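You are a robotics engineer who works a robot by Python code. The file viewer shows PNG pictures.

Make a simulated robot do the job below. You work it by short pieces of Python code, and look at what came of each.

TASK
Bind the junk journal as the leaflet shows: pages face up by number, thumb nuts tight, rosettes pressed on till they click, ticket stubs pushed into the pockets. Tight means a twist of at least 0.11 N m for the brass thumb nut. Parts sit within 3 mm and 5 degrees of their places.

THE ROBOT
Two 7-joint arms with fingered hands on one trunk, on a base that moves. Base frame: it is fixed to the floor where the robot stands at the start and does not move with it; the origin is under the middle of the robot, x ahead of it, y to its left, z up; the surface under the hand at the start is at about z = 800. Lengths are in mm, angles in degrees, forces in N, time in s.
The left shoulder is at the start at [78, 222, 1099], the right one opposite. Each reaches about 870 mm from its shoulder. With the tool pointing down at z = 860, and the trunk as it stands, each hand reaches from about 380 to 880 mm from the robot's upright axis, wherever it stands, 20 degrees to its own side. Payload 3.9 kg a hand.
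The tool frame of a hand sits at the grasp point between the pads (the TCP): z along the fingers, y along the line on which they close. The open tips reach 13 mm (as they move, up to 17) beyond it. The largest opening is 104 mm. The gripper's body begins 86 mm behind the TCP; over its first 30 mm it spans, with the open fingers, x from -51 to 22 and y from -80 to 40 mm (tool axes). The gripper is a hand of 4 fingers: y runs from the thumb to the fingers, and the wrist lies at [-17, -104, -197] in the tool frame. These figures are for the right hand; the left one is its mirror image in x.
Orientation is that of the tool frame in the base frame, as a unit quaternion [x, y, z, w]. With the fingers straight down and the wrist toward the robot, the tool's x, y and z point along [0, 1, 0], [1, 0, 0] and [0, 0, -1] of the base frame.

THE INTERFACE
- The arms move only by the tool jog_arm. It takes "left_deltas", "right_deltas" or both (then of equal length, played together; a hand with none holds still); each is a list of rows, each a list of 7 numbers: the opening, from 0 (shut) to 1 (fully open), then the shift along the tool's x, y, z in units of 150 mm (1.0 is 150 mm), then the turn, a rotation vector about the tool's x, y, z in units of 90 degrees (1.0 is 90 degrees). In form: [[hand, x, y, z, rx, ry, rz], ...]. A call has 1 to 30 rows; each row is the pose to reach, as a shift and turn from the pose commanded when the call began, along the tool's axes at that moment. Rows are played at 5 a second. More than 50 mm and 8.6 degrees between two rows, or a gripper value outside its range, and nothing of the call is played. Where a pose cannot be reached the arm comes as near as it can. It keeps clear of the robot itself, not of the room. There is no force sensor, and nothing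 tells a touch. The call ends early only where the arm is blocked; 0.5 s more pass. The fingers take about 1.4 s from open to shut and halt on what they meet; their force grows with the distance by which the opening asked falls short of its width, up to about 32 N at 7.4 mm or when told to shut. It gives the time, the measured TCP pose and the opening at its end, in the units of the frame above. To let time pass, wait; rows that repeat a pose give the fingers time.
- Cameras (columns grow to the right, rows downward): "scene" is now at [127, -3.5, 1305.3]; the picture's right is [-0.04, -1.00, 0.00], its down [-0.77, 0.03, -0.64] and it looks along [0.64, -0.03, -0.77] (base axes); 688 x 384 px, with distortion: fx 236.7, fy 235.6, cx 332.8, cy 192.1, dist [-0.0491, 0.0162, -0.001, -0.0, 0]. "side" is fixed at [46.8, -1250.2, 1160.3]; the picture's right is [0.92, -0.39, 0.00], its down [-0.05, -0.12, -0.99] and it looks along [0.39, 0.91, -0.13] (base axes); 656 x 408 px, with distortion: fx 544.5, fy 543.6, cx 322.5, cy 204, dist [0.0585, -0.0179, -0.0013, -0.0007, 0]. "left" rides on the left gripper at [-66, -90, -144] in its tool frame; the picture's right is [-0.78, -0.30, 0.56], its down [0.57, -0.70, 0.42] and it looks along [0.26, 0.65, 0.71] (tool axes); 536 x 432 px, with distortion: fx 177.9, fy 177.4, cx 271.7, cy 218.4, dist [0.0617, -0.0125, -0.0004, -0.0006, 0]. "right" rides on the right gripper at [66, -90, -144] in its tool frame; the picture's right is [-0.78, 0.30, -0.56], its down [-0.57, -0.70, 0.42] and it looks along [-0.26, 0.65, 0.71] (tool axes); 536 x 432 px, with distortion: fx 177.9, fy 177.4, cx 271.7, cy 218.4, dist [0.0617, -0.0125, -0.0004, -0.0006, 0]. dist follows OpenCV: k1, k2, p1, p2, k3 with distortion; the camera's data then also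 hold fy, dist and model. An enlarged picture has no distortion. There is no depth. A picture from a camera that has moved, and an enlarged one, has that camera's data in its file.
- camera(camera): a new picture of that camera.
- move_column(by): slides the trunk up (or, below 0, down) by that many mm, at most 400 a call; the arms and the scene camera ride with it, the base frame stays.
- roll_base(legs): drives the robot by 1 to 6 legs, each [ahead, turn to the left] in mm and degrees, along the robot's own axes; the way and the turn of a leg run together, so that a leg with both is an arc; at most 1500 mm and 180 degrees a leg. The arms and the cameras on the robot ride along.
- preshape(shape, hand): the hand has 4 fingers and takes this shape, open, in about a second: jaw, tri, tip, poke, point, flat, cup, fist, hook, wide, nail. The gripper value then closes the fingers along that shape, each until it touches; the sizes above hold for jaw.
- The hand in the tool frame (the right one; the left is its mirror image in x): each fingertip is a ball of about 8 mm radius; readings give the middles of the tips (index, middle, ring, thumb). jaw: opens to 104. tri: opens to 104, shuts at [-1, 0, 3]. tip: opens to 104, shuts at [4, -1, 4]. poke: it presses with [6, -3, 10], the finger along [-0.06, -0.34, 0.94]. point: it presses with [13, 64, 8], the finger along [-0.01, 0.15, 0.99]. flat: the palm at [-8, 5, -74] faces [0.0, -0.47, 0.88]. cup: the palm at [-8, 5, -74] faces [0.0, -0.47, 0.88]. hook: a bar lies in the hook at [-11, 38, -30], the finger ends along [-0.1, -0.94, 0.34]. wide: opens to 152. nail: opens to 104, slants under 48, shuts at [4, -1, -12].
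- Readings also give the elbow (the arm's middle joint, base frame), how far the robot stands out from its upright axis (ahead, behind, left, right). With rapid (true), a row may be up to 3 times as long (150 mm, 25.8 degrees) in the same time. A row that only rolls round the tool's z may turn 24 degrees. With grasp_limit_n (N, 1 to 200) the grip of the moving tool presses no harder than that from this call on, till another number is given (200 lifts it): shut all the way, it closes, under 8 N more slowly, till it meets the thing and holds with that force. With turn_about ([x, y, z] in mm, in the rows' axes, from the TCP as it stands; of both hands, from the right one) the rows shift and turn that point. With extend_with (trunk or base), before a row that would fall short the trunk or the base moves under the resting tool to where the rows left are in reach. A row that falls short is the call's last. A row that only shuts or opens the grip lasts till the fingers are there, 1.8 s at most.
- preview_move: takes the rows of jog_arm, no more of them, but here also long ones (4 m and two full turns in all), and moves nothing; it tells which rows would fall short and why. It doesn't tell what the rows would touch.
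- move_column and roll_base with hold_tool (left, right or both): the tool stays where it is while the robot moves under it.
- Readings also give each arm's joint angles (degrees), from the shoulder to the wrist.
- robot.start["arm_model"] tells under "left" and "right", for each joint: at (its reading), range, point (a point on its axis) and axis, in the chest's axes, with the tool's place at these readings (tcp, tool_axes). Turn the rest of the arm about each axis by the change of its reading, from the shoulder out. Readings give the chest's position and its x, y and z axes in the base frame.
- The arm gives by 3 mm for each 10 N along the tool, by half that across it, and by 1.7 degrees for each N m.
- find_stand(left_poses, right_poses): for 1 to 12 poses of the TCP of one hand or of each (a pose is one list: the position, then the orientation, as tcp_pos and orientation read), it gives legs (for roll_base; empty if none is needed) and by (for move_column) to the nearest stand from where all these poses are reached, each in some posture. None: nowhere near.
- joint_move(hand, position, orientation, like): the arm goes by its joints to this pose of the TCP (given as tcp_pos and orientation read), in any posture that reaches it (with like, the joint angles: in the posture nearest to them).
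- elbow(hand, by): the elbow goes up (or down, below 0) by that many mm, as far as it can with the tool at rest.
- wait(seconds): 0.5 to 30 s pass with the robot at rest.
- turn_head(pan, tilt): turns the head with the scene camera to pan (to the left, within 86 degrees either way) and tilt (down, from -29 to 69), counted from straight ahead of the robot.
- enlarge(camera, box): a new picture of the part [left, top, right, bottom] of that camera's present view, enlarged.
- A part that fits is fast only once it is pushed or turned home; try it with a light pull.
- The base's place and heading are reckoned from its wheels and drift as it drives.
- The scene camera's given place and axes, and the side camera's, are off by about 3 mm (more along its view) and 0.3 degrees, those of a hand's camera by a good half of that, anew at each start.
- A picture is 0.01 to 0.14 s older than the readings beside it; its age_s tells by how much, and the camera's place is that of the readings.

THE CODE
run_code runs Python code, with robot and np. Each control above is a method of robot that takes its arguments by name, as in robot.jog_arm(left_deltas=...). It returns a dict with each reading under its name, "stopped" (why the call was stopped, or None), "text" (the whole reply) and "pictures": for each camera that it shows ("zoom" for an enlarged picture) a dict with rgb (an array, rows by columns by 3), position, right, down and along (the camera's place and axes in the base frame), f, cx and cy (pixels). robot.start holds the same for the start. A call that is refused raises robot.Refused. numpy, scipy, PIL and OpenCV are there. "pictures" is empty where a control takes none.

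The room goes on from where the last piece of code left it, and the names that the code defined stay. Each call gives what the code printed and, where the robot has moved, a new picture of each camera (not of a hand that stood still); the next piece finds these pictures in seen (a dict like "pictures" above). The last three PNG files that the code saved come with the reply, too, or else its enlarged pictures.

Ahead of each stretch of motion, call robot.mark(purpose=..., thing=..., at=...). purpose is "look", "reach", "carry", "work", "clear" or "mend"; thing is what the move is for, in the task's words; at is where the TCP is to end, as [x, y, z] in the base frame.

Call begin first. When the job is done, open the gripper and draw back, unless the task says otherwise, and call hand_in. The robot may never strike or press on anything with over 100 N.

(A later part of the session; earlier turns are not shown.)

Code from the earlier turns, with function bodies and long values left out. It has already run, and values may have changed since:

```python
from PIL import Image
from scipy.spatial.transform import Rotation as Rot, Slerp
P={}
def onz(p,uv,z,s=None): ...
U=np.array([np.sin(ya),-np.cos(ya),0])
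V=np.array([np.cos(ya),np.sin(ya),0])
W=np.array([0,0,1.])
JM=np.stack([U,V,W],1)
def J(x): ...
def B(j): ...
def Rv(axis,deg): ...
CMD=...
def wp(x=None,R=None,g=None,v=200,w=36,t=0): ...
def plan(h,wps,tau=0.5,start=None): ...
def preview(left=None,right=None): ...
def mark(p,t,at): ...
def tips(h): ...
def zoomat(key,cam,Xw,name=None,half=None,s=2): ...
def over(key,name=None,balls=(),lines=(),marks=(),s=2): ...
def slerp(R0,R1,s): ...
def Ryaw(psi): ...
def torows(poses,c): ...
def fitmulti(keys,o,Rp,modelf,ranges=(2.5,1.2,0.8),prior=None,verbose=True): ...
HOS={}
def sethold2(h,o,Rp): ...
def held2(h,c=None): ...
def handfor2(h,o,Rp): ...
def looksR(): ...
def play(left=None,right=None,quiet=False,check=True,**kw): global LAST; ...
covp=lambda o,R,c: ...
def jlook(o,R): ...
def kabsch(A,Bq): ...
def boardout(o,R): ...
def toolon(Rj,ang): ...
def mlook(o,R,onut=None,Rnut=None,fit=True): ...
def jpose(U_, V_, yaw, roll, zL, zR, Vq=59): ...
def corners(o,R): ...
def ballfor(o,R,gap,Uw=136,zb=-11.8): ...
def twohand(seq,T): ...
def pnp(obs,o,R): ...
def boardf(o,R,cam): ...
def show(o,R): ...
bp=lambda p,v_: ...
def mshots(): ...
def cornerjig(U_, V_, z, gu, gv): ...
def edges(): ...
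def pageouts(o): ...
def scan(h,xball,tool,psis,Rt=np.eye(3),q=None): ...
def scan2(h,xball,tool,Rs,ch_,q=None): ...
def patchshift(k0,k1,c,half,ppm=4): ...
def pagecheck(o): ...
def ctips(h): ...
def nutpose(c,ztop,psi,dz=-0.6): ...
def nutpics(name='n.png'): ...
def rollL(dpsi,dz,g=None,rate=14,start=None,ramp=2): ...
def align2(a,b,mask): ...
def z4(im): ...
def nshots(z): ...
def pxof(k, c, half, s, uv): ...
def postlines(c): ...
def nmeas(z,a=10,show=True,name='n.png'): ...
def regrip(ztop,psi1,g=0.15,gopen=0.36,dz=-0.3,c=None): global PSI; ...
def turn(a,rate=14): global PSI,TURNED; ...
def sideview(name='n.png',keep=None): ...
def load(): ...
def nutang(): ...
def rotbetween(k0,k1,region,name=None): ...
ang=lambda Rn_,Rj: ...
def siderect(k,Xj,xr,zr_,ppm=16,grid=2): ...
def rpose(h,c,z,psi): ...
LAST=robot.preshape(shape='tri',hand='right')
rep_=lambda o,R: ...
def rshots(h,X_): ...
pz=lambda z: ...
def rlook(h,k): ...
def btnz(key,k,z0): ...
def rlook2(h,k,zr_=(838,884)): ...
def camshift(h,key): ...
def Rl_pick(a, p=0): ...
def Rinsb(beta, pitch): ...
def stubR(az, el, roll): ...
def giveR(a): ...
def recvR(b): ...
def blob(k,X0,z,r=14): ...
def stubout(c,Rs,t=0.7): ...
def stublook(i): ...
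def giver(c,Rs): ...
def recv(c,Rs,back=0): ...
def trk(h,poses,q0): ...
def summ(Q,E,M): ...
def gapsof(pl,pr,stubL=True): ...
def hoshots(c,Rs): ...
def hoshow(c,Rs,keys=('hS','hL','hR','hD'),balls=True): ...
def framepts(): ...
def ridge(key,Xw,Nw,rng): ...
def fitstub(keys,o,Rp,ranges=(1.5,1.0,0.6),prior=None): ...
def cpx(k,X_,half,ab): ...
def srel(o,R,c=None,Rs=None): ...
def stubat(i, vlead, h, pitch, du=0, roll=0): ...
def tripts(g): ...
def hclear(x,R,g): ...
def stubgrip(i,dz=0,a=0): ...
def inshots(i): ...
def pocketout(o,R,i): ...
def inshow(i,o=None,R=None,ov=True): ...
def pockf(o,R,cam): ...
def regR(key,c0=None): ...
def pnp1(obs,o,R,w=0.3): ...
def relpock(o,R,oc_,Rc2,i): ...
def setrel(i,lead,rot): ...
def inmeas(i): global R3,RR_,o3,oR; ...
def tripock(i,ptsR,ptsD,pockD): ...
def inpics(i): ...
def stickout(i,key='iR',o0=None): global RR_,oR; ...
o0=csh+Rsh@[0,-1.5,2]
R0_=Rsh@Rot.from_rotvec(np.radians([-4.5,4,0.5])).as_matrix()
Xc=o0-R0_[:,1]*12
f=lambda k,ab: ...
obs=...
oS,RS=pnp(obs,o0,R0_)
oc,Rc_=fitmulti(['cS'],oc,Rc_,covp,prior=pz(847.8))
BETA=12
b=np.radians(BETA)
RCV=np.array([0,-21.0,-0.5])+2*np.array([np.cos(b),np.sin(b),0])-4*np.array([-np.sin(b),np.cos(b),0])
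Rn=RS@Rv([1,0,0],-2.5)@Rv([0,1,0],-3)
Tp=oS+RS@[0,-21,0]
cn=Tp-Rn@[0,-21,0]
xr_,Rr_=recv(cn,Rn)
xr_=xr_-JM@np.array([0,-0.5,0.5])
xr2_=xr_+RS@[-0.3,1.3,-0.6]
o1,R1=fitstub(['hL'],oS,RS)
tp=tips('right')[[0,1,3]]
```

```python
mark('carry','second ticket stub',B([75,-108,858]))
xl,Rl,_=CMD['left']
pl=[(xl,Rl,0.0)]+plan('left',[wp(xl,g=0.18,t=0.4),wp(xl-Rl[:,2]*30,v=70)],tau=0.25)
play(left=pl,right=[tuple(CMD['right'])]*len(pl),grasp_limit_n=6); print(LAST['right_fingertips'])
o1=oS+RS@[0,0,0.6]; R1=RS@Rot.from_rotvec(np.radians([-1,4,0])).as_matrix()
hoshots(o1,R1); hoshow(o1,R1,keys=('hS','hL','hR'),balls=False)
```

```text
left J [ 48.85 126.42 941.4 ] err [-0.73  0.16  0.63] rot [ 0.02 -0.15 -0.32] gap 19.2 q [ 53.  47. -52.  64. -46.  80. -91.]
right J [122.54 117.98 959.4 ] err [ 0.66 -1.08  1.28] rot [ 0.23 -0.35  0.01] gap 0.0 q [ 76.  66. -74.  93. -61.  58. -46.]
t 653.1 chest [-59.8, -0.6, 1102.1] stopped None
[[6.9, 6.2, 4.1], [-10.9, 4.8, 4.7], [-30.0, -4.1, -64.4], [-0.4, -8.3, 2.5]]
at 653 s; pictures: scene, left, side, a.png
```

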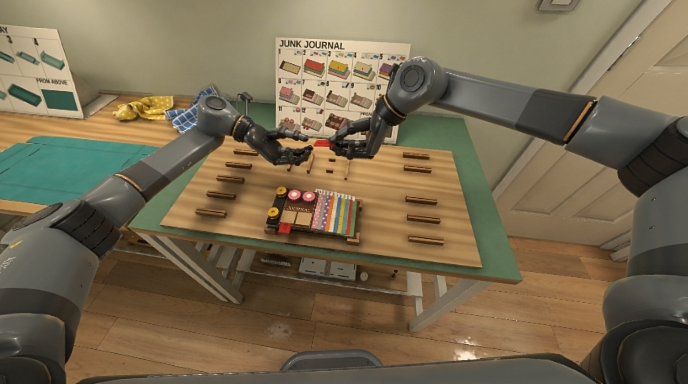

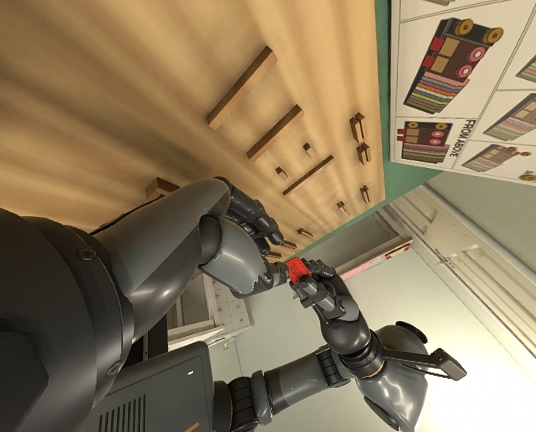

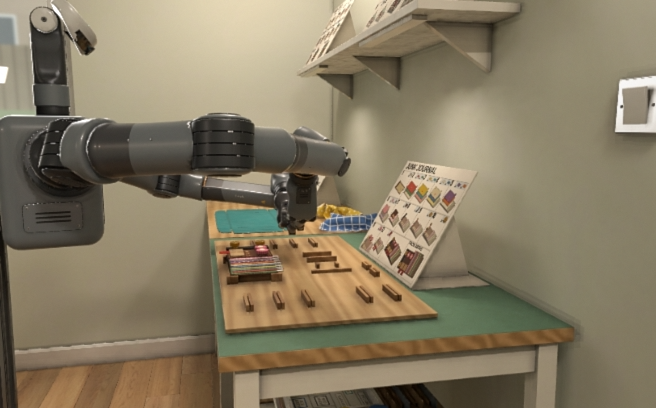

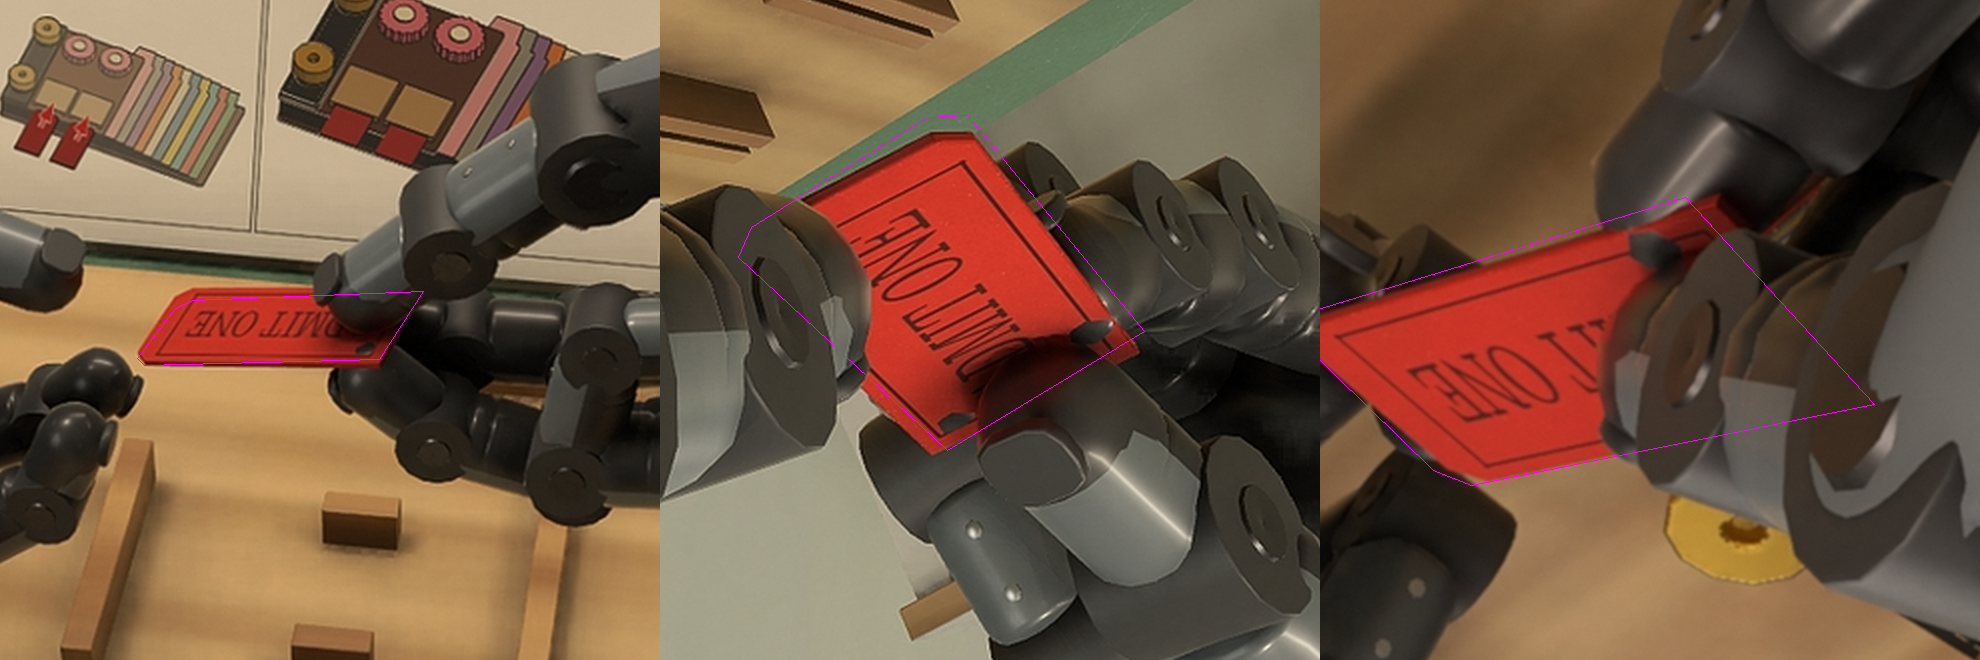

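```python
Xc=o1-R1[:,1]*12; f=lambda k,ab: cpx(k,Xc,330,ab)
obs=[('hS',(-12.65,-28,.7),f('hS',(383,362))),('hS',(9.65,28,.7),f('hS',(175,297))),('hS',(-9.65,28,.7),f('hS',(139,351))),
     ('hL',(12.65,-28,.7),f('hL',(477,353))),('hL',(-12.65,-28,.7),f('hL',(273,455))),('hL',(12.65,25,.7),f('hL',(312,136))),('hL',(9.65,28,.7),f('hL',(272,136))),
     ('hR',(12.65,-28,.7),f('hR',(400,208))),('hR',(-12.65,25,.7),f('hR',(152,482))),('hR',(10.65,22.6,.7),f('hR',(18,338)))]
o2,R2=pnp(obs,o1,R1); srel(o2,R2); Rs2=[]
for ks in (['hL'],['hR']):
    o_,R_=fitstub(ks,o2,R2); srel(o_,R_); Rs2.append(R_)
R2=Rot.from_matrix(Rs2).mean().as_matrix(); sethold2('right',o2,R2); print(HOS['right'])
o,R=stubat(2,-15,0,-2.0); x,Rh_=handfor2('right',o,R); x=x-W*1.0; print(J(x),hclear(x,Rh_,0),hclear(x,Rh_,0.1))
xpre,Rpre=handfor2('right',*stubat(2,-59,4.5,-4.5,du=-1))
xv,Rv_=handfor2('right',B([115,75,928]),stubR(15,-28,0))
xl,Rl,_=CMD['left']
pr=plan('right',[wp(xv,Rv_,v=150,w=40),wp(xpre+W*26-V*4,Rpre,v=130,w=36),wp(xpre,v=45)],tau=0.8)
pl=plan('left',[wp(B([-130,110,985]),slerp(Rl,Ryaw(-30),0.35),0.8,v=130,w=30)],tau=0.6)
gapsof(pl,pr,False); print(summ(*trk('right',pr,LAST['right_joint angles'])),summ(*trk('left',pl,LAST['left_joint angles']))); preview(pl,pr)
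print([min(hclear(*p).values()) for p in pr]); print([J(held2('right',p)[0]+held2('right',p)[1]@[0,28,0]).round().astype(int).tolist() for p in pr[6:]])
```

```text
[-2.1  5.9  4.7  7.1  1.5  5.6 -2.5 -4.9  0.2  1.5  4.2 -0.6  5.   0.8 -4.8  3.8  6.6  7.3 -3.1 -3.3]
  off [-0.73 -0.91  4.36] rot [-5.65  2.11 -1.12]
 fit [('hL', 40, 0.0)]
  off [-0.98  0.27  4.37] rot [-4.49 -0.13 -0.73]
 fit [('hR', 43, 0.0)]
  off [-1.99  1.07  2.13] rot [-5.   -0.39 -0.67]
(array([ 0.66, -3.39, 21.92]), array([[ 0.97,  0.24,  0.03],
       [ 0.05, -0.06, -1.  ],
       [-0.23,  0.97, -0.07]]))
[ 76.28 -65.35 847.33] {'table': 4.9, 'plate': 3.7, 'blockL': 51.3, 'board': 2.8, 'pages': 1.2, 'cover': -0.5} {'table': 2.8, 'plate': 1.3, 'blockL': 51.0, 'board': -0.7, 'pages': 1.7, 'cover': 3.5}
126(55)/52 133(55)/61 146(55)/77 163(55)/98 181(55)/120 199(55)/141 217(55)/162 235(55)/182 252(55)/201 266(55)/216 274(55)/226 246(01)/231 215(01)/237 184(01)/244 155(01)/253 129(01)/264 111(01)/275 102(01)/284 99(01)/288 102(01)/290 105(01)/291 107(01)/292 108(01)/292
err 0.0 marg 17 minq6 52 maxstep 14 end [114, 10, -99, 120, -121, 85, 137] err 0.0 marg 16 minq6 80 maxstep 6 end [73, 58, -68, 43, -53, 98, -142]
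23 rows: right hand would fall short: row 19, 20, 21, 22, 23 (row 19: the arm would meet the robot's body; short by 7.0 mm and 1.0 degrees; the last pose is in reach with the trunk moved by 100.0 mm; with extend_with the robot looks for a place from which the rows are in reach)
left fingertips at the last pose, as now bent (base frame): [[561.0, 215.0, 973.0], [549.0, 228.0, 965.0], [559.0, 284.0, 998.0], [539.0, 222.0, 1000.0]]
right fingertips at the last pose, as now bent (base frame): [[300.0, 55.0, 848.0], [299.0, 73.0, 849.0], [232.0, 89.0, 867.0], [299.0, 62.0, 862.0]]
[93.4, 90.5, 85.9, 80.4, 75.3, 72.1, 70.4, 69.1, 67.3, 63.4, 57.4, 49.3, 39.6, 31.6, 29.5, 31.4, 37.0, 42.3, 45.3, 42.9, 38.3, 35.6, 34.8]
[[89, 114, 928], [95, 111, 924], [100, 105, 920], [102, 96, 916], [102, 82, 911], [100, 64, 907], [95, 42, 902], [90, 21, 897], [85, -1, 892], [80, -23, 887], [76, -41, 882], [73, -53, 876], [71, -60, 869], [71, -61, 862], [71, -60, 857], [71, -60, 854], [71, -60, 853]]
at 653 s; pictures: scene, side
```

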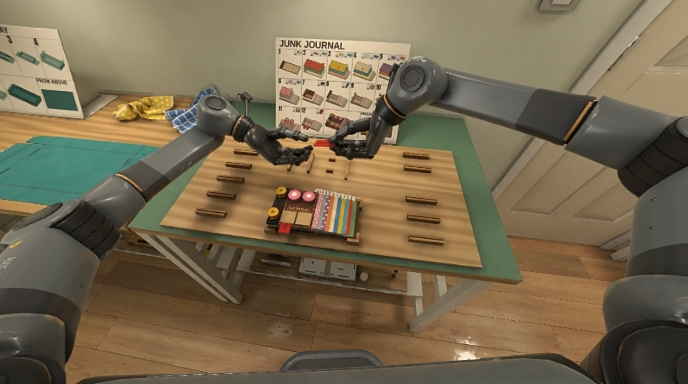

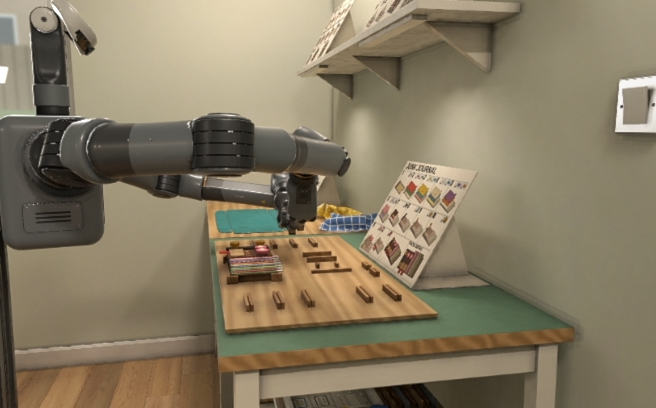

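```python
def tryins(dz,vlead,pitch,dv=0):
    off=-W*dz+V*dv
    xp_,Rp_=handfor2('right',*stubat(2,vlead,4.0,pitch,du=-0.5)); xb_,Rb_=handfor2('right',*stubat(2,-51.8,-1.2,-3.0))
    p=plan('right',[wp(xv+off*0.5,Rv_,v=150,w=40),wp(xp_+W*26+V*2+off,Rv(U,-4)@Rp_,v=130,w=36),wp(xp_+off,Rp_,v=45),wp(xb_+off,Rb_),wp(xb_+off+V*38,v=90),wp(xb_+off+V*15,v=90)],tau=0.5)
    n=len(p); idx=np.unique(np.linspace(0,n-1,min(n,30)).round().astype(int)); pl_=(pl+[pl[-1]]*n)[:n]
    t=robot.preview_move(right_deltas=torows([p[i] for i in idx],CMD['right']),left_deltas=torows([pl_[i] for i in idx],CMD['left']))['text']; print(dz,vlead,pitch,dv,n,t.split('\n')[0][:170])
for a in ((0,-54,-7,0),(0,-54,-7,-6),(40,-56,-5,0),(60,-56,-5,0),(60,-56,-5,-8),(90,-56,-5,-8)): tryins(*a)
```

```text
0 -54 -7 0 25 every row is in reach
0 -54 -7 -6 25 every row is in reach
40 -56 -5 0 25 every row is in reach
60 -56 -5 0 25 every row is in reach
60 -56 -5 -8 25 right hand would fall short: row 19, 20 (row 19: the arm would meet the robot's body; short by 10.0 mm and 2.0 degrees; another posture of the arm reaches the last pose; 
90 -56 -5 -8 25 every row is in reach
at 653 s; pictures: scene, side
```

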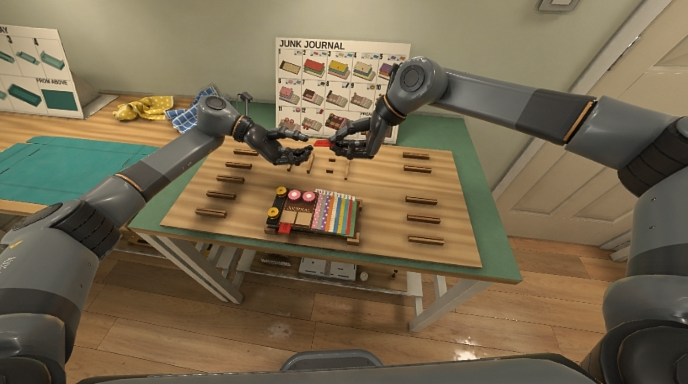

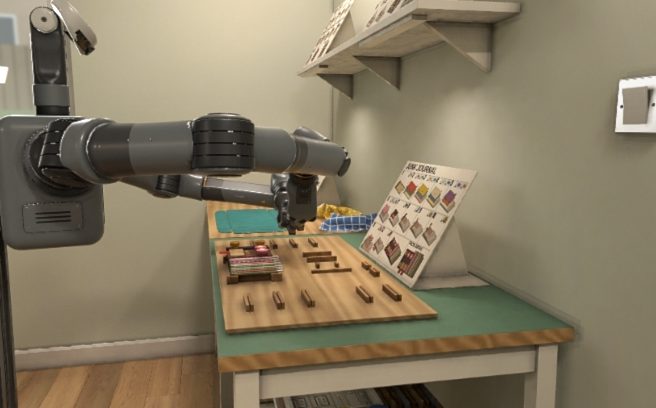

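```python
xpre,Rpre=handfor2('right',*stubat(2,-54.5,5.0,-7,du=-1))
pr=plan('right',[wp(xv,Rv_,v=150,w=40),wp(xpre+W*26+V*2,Rv(U,-4)@Rpre,v=130,w=36),wp(xpre,Rpre,v=45)],tau=0.7)
mark('carry','second ticket stub',xpre)
play(left=pl,right=pr); inpics(2)
```

```text
left J [-129.94  110.03  984.2 ] err [ 0.06  0.03 -0.8 ] rot [ 0.16 -0.09 -0.04] gap 82.8 q [  69.   56.  -55.   42.  -62.  101. -140.]
right J [  77.29 -104.33  857.3 ] err [ 2.    0.28 -0.37] rot [ 0.32 -0.37 -0.15] gap 0.0 q [ 103.   15.  -94.  121. -126.   91.  130.]
t 658.0 chest [-58.8, 0.3, 1102.2] stopped None
[[6.9, 6.2, 4.1], [-10.9, 4.8, 4.7], [-30.0, -4.1, -64.4], [-0.4, -8.3, 2.5]]
at 658 s; pictures: scene, right, left, side, a.png
```

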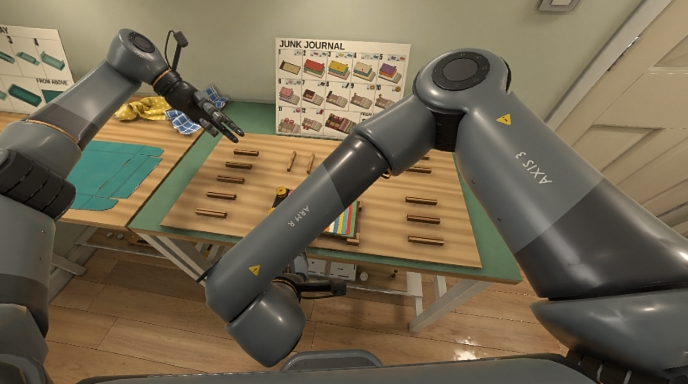

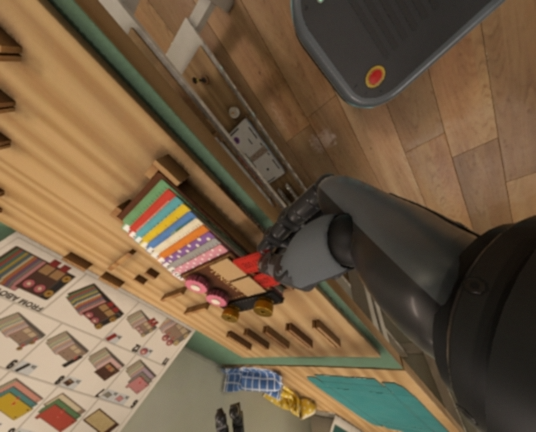

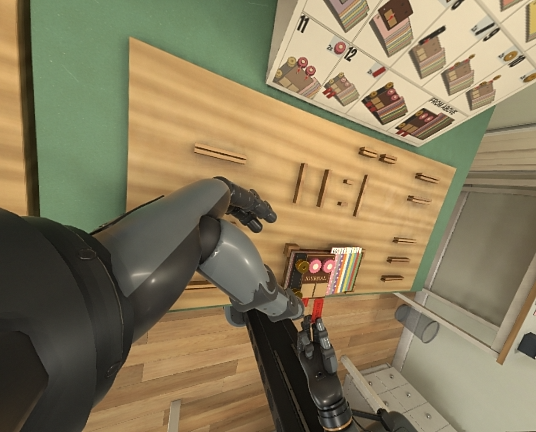

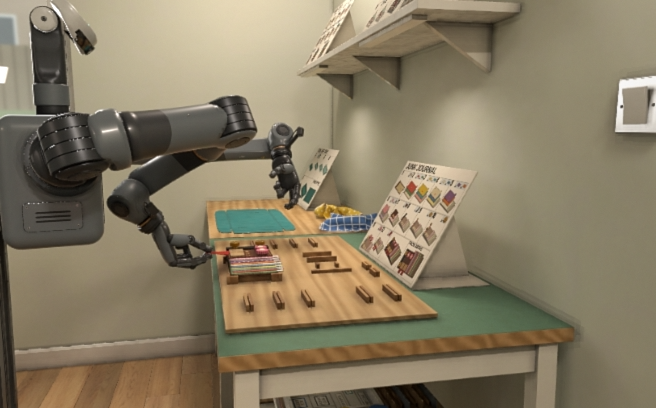

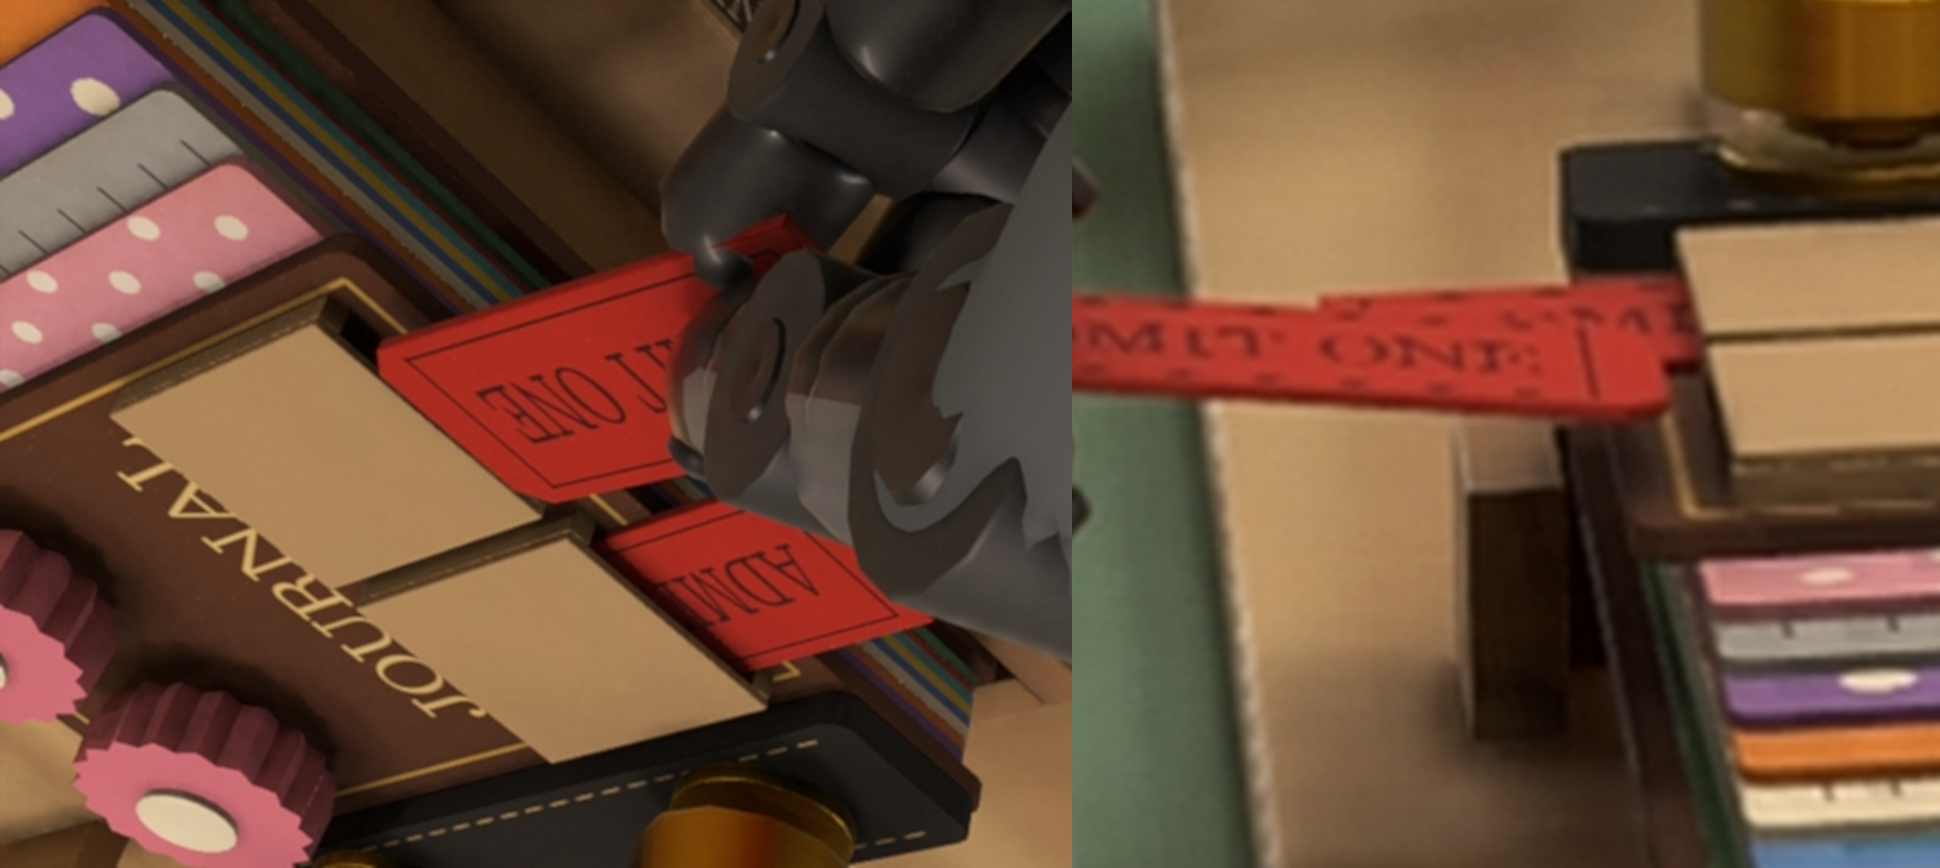

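```python
d_=onz(P['iR'],(322,328),851.4,2)-(oc+Rc_@[87.5,-48.5,3.6]); oR,RR_=regR('iR',oc+d_); oR,RR_=regR('iR',oR); print(JM.T@(oR-oc),np.degrees(Rot.from_matrix(JM.T@RR_).as_rotvec()))
q=tripock(2,[(405,358),(553,488)],[(1598,398),(1581,327)],[((87.5,-48.5,3.6),(1733,455)),((54.1,-48.5,3.6),(1704,347))]); print(q.mean(0))
oh,Rh_=held2('right')
obs=[('iR',(12.65,-28,.7),(783,226)),('iR',(12.65,25,.7),(378,349)),('iR',(9.65,28,.7),(380,374)),('iR',(-12.65,25,.7),(553,501)),('iR',(10.65,22.6,.7),(405,358)),('iR',(-10.65,22.6,.7),(553,488))]
o3,R3=pnp1(obs,oh,Rh_); o3,R3=fitstub(['iR'],o3,R3); relpock(o3,R3,oR,RR_,2)
zoomat('iL','left',[oc+Rc_@[50,-100,3],oc+Rc_@[90,-20,3]],'b.png')
```

```text
fit [('iR', 70, 0.04)]
 fit [('iR', 70, 0.04)]
[ 0.62 -0.18 -0.9 ] [-0.03  0.    0.37]
[ 10.64 -57.12   6.46] 0.17
[-10.56 -57.26   6.72] 0.07
[  0.04 -57.19   6.59]
 fit [('iR', 43, 0.0)]
  lead [ -0.32 -51.38   4.04] rot [-5.63 -0.27 -0.8 ]
at 658 s; pictures: b.png
```

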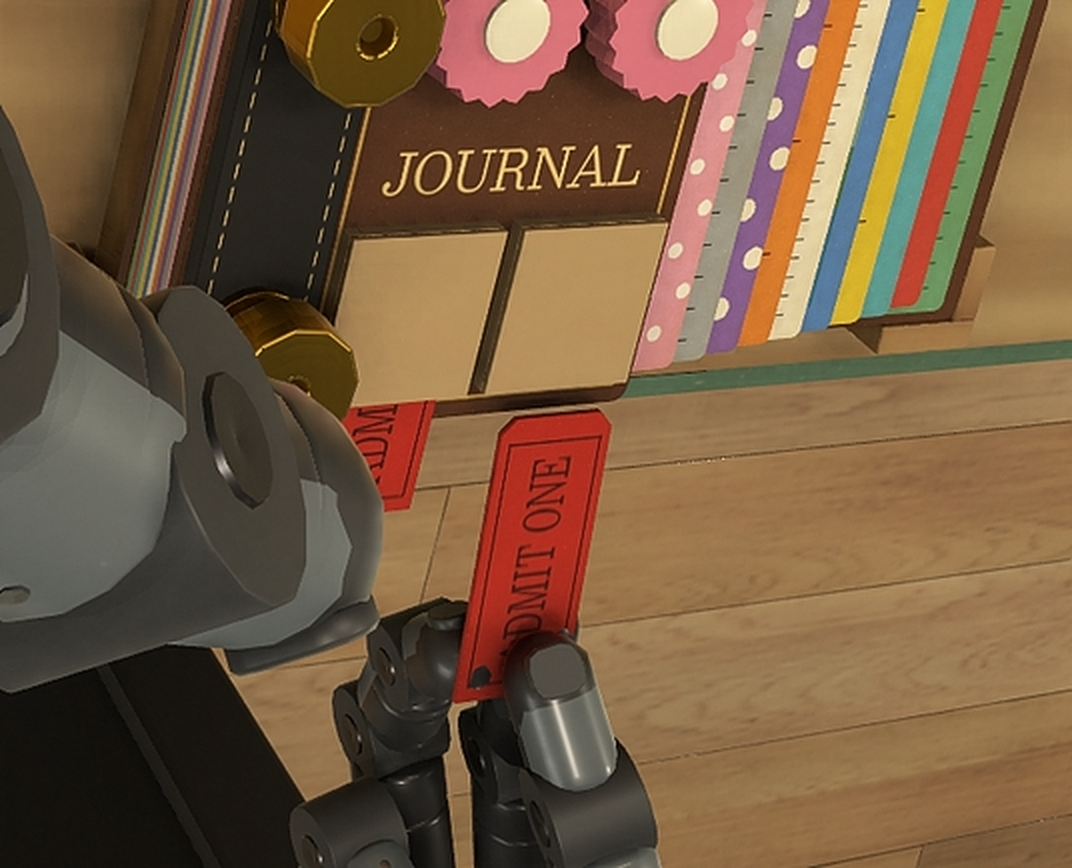

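```python
setrel(2,[0.0,-51.8,4.65],[-5.6,-0.1,-0.3])
xb,Rb=handfor2('right',*stubat(2,-51.8,-1.2,-3.0)); vv=Rc_[:,1]; xc=xb+vv*10
mark('work','second ticket stub',xb+vv*35)
play(right=plan('right',[wp(xb,Rb,v=16),wp(xc,v=15)],tau=0.2)); inpics(2)
```

```text
right J [ 76.56 -94.09 849.9 ] err [0.99 0.69 0.46] rot [ 0.11 -0.13  0.26] gap 0.0 q [ 103.   14.  -97.  120. -130.   91.  130.]
t 660.1 chest [-58.9, 0.3, 1102.2] stopped None
[[6.9, 6.2, 4.1], [-10.9, 4.8, 4.7], [-30.0, -4.1, -64.4], [-0.4, -8.3, 2.5]]
at 660 s; pictures: scene, right, side, a.png
```

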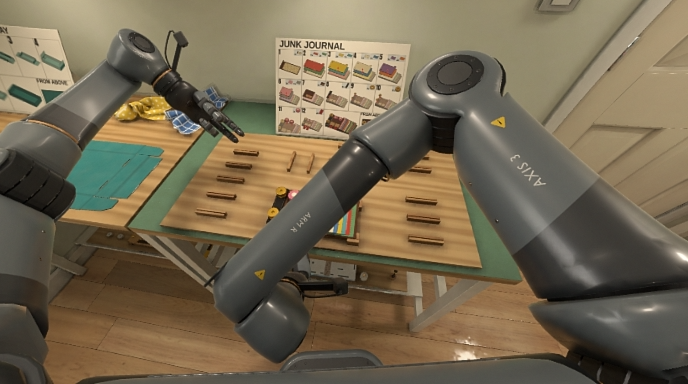

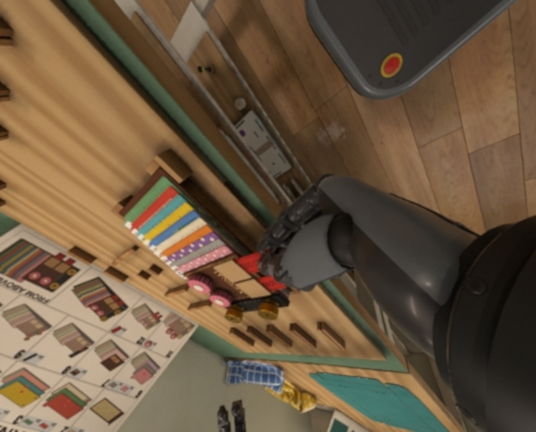

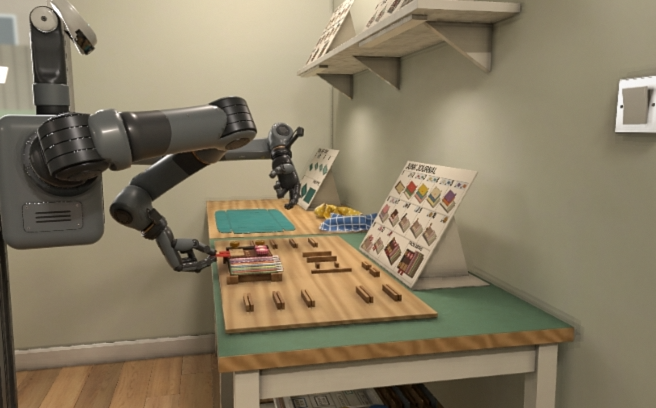

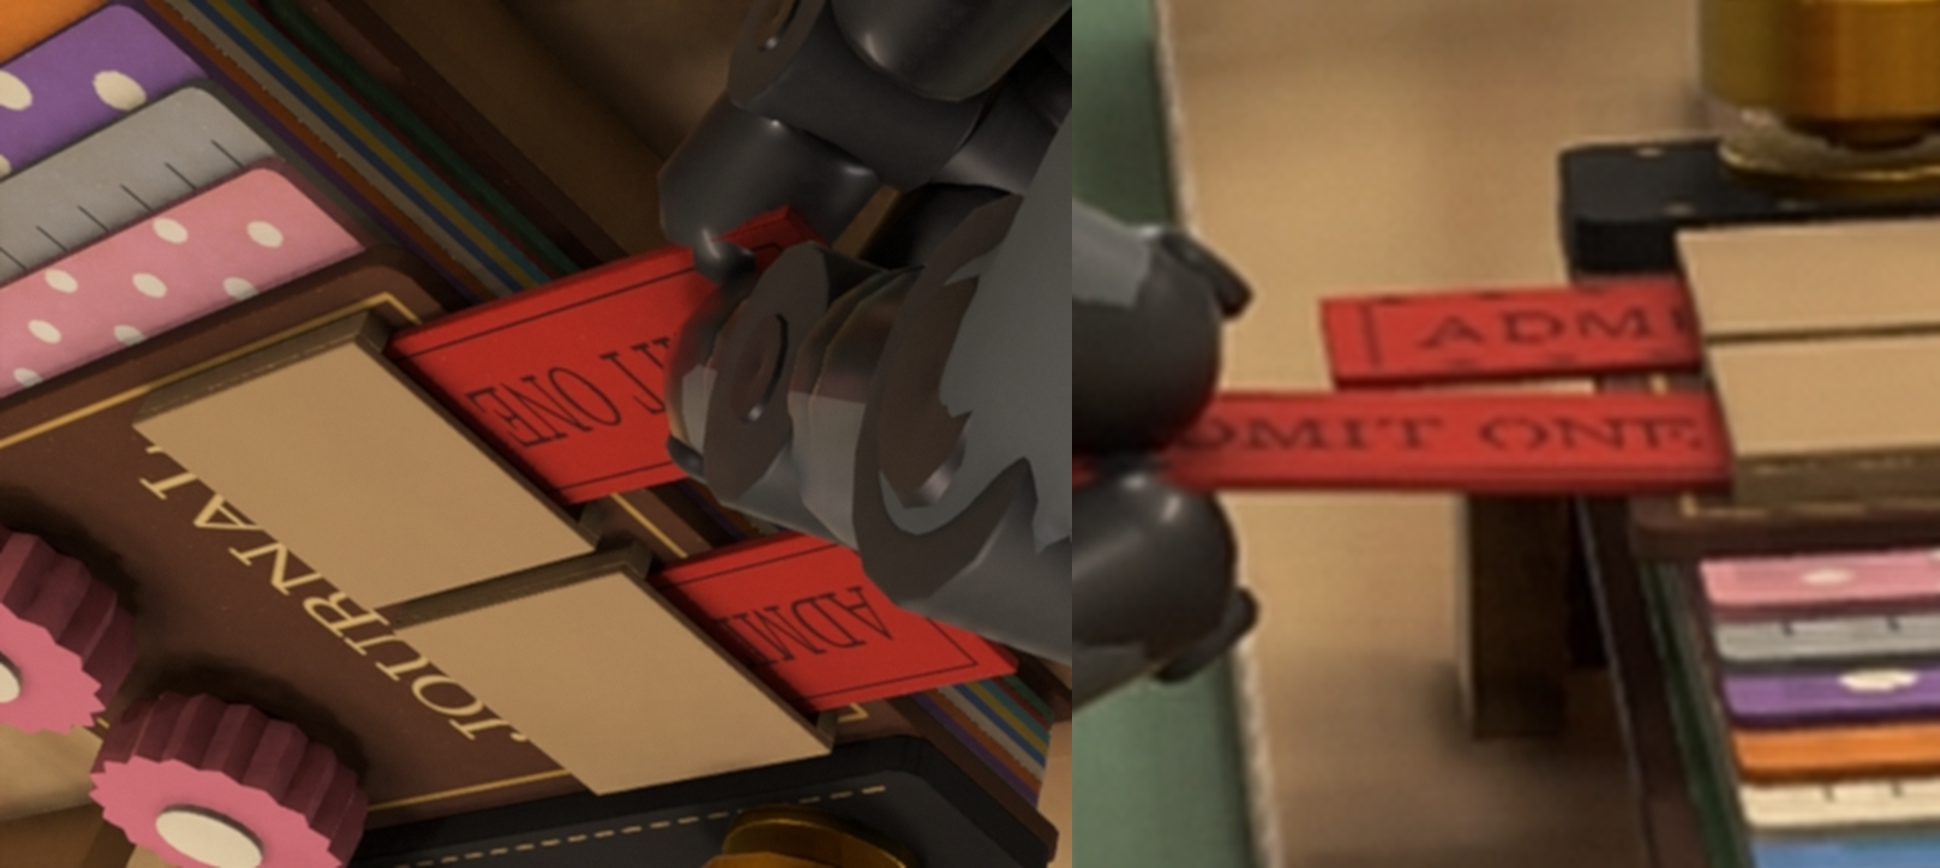

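```python
xd=xc+vv*23.5-W*1.1; xf=xd+vv*4.0
play(right=plan('right',[wp(xc+vv*6-W*1.1,v=20),wp(xd,v=22),wp(xf,v=8)],tau=0.3),grasp_limit_n=9); inpics(2)
Image.fromarray(stickout(2)).save('b.png')
```

```text
right J [ 75.58 -68.11 848.2 ] err [ 0.02 -0.84 -0.13] rot [ 0.38 -0.03  0.09] gap 0.0 q [ 103.   17.  -98.  119. -130.   87.  128.]
t 662.4 chest [-59.2, 0.5, 1102.6] stopped None
[[7.0, 3.7, 2.8], [-11.2, 4.0, 3.8], [-30.0, -4.1, -64.4], [-0.5, -5.8, 2.6]]
 fit [('iR', 32, 0.08)]
 fit [('iR', 39, 0.09)]
[-1.03 -0.94 -0.07] [-0.02  0.01  1.38]
at 662 s; pictures: scene, right, side, a.png, b.png
```

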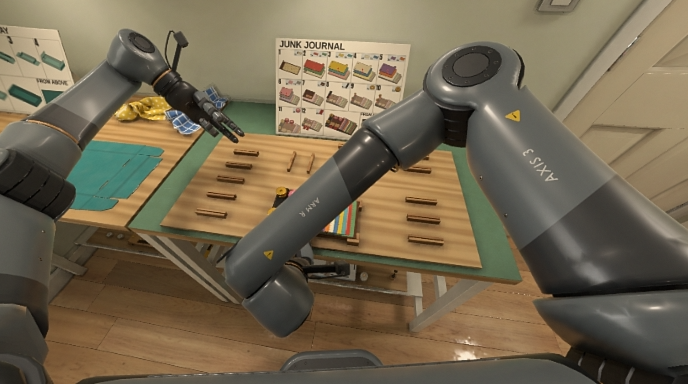

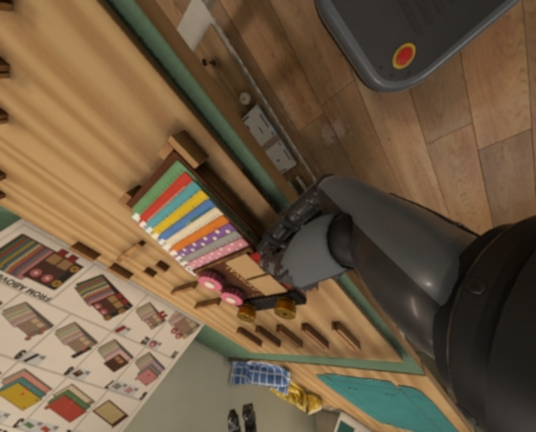

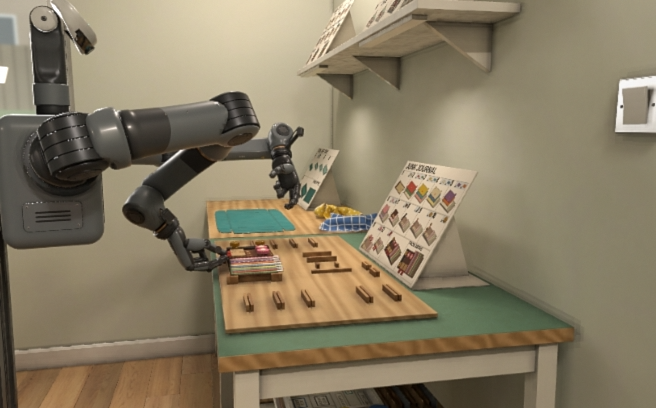

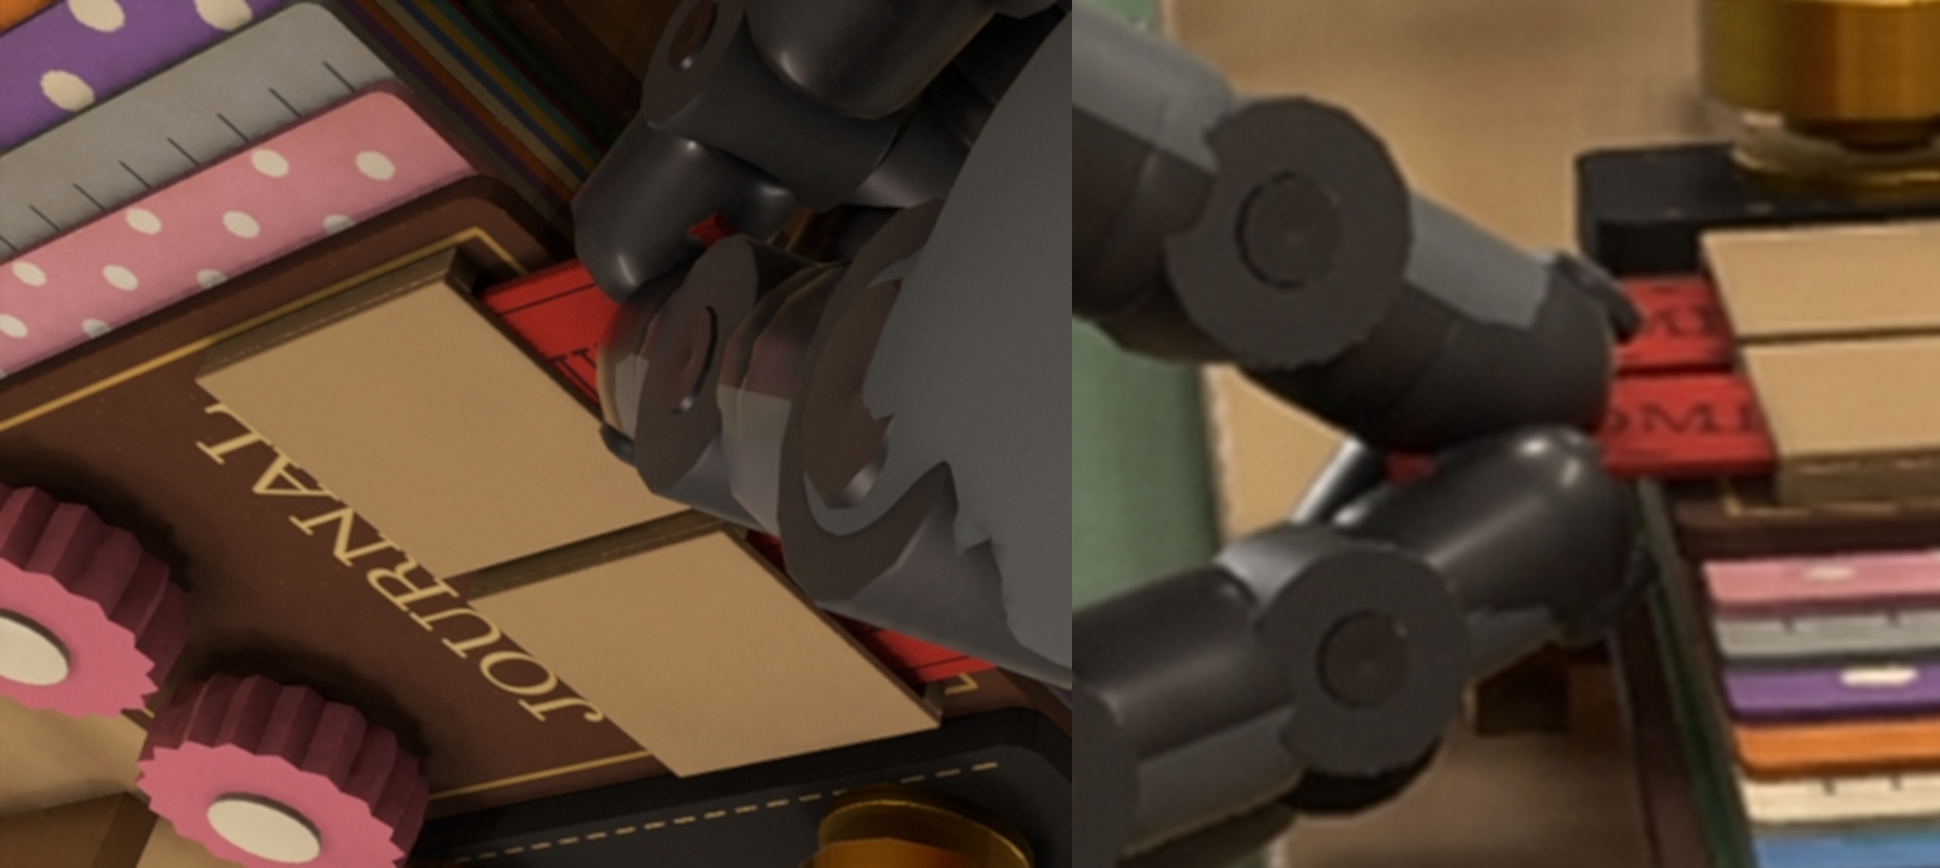

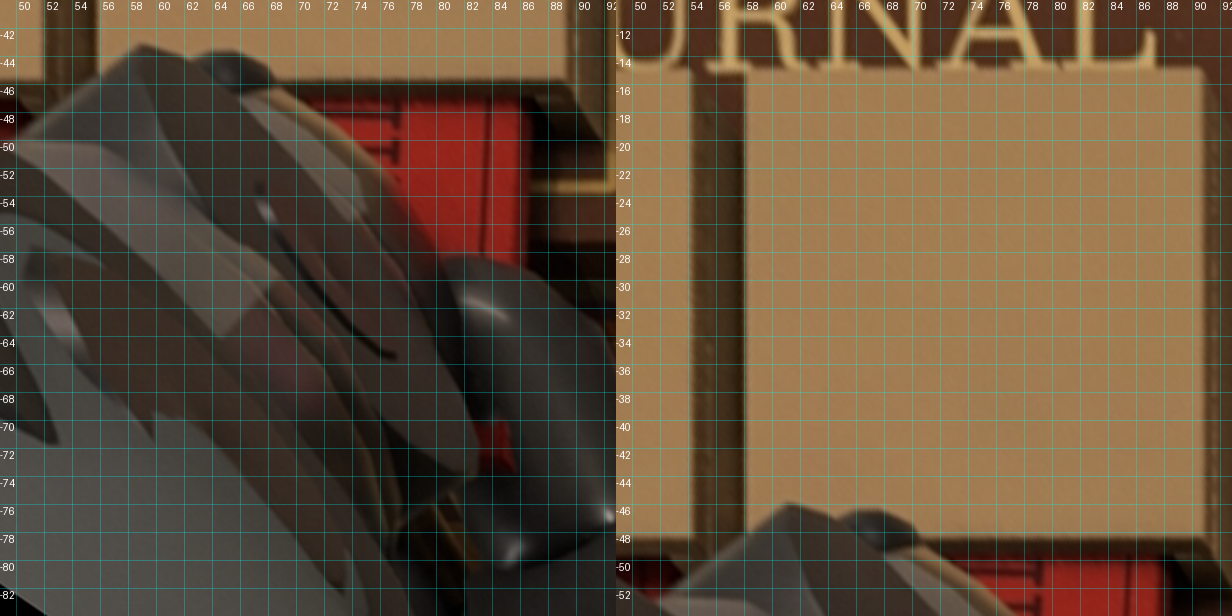

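```python
a0=np.array(Image.open('a.png'))
xf2=xf+vv*2.5
play(right=plan('right',[wp(xf2,v=8)],tau=0.2)); inpics(2)
Image.fromarray(np.vstack([a0[100:700],np.array(Image.open('a.png'))[100:700]])).save('a.png')
zoomat('iL','left',[oc+Rc_@[20,-90,3],oc+Rc_@[90,-20,3]],'b.png')
```

```text
right J [ 77.09 -65.89 848.6 ] err [ 1.53 -1.11  0.27] rot [ 0.22 -0.12  0.15] gap 0.0 q [ 103.   18.  -99.  119. -130.   87.  128.]
t 663.1 chest [-60.8, 0.0, 1102.6] stopped None
[[7.0, 3.7, 2.8], [-10.7, 3.9, 3.0], [-30.0, -4.1, -64.4], [-0.5, -5.8, 2.6]]
at 663 s; pictures: scene, side, a.png, b.png
```

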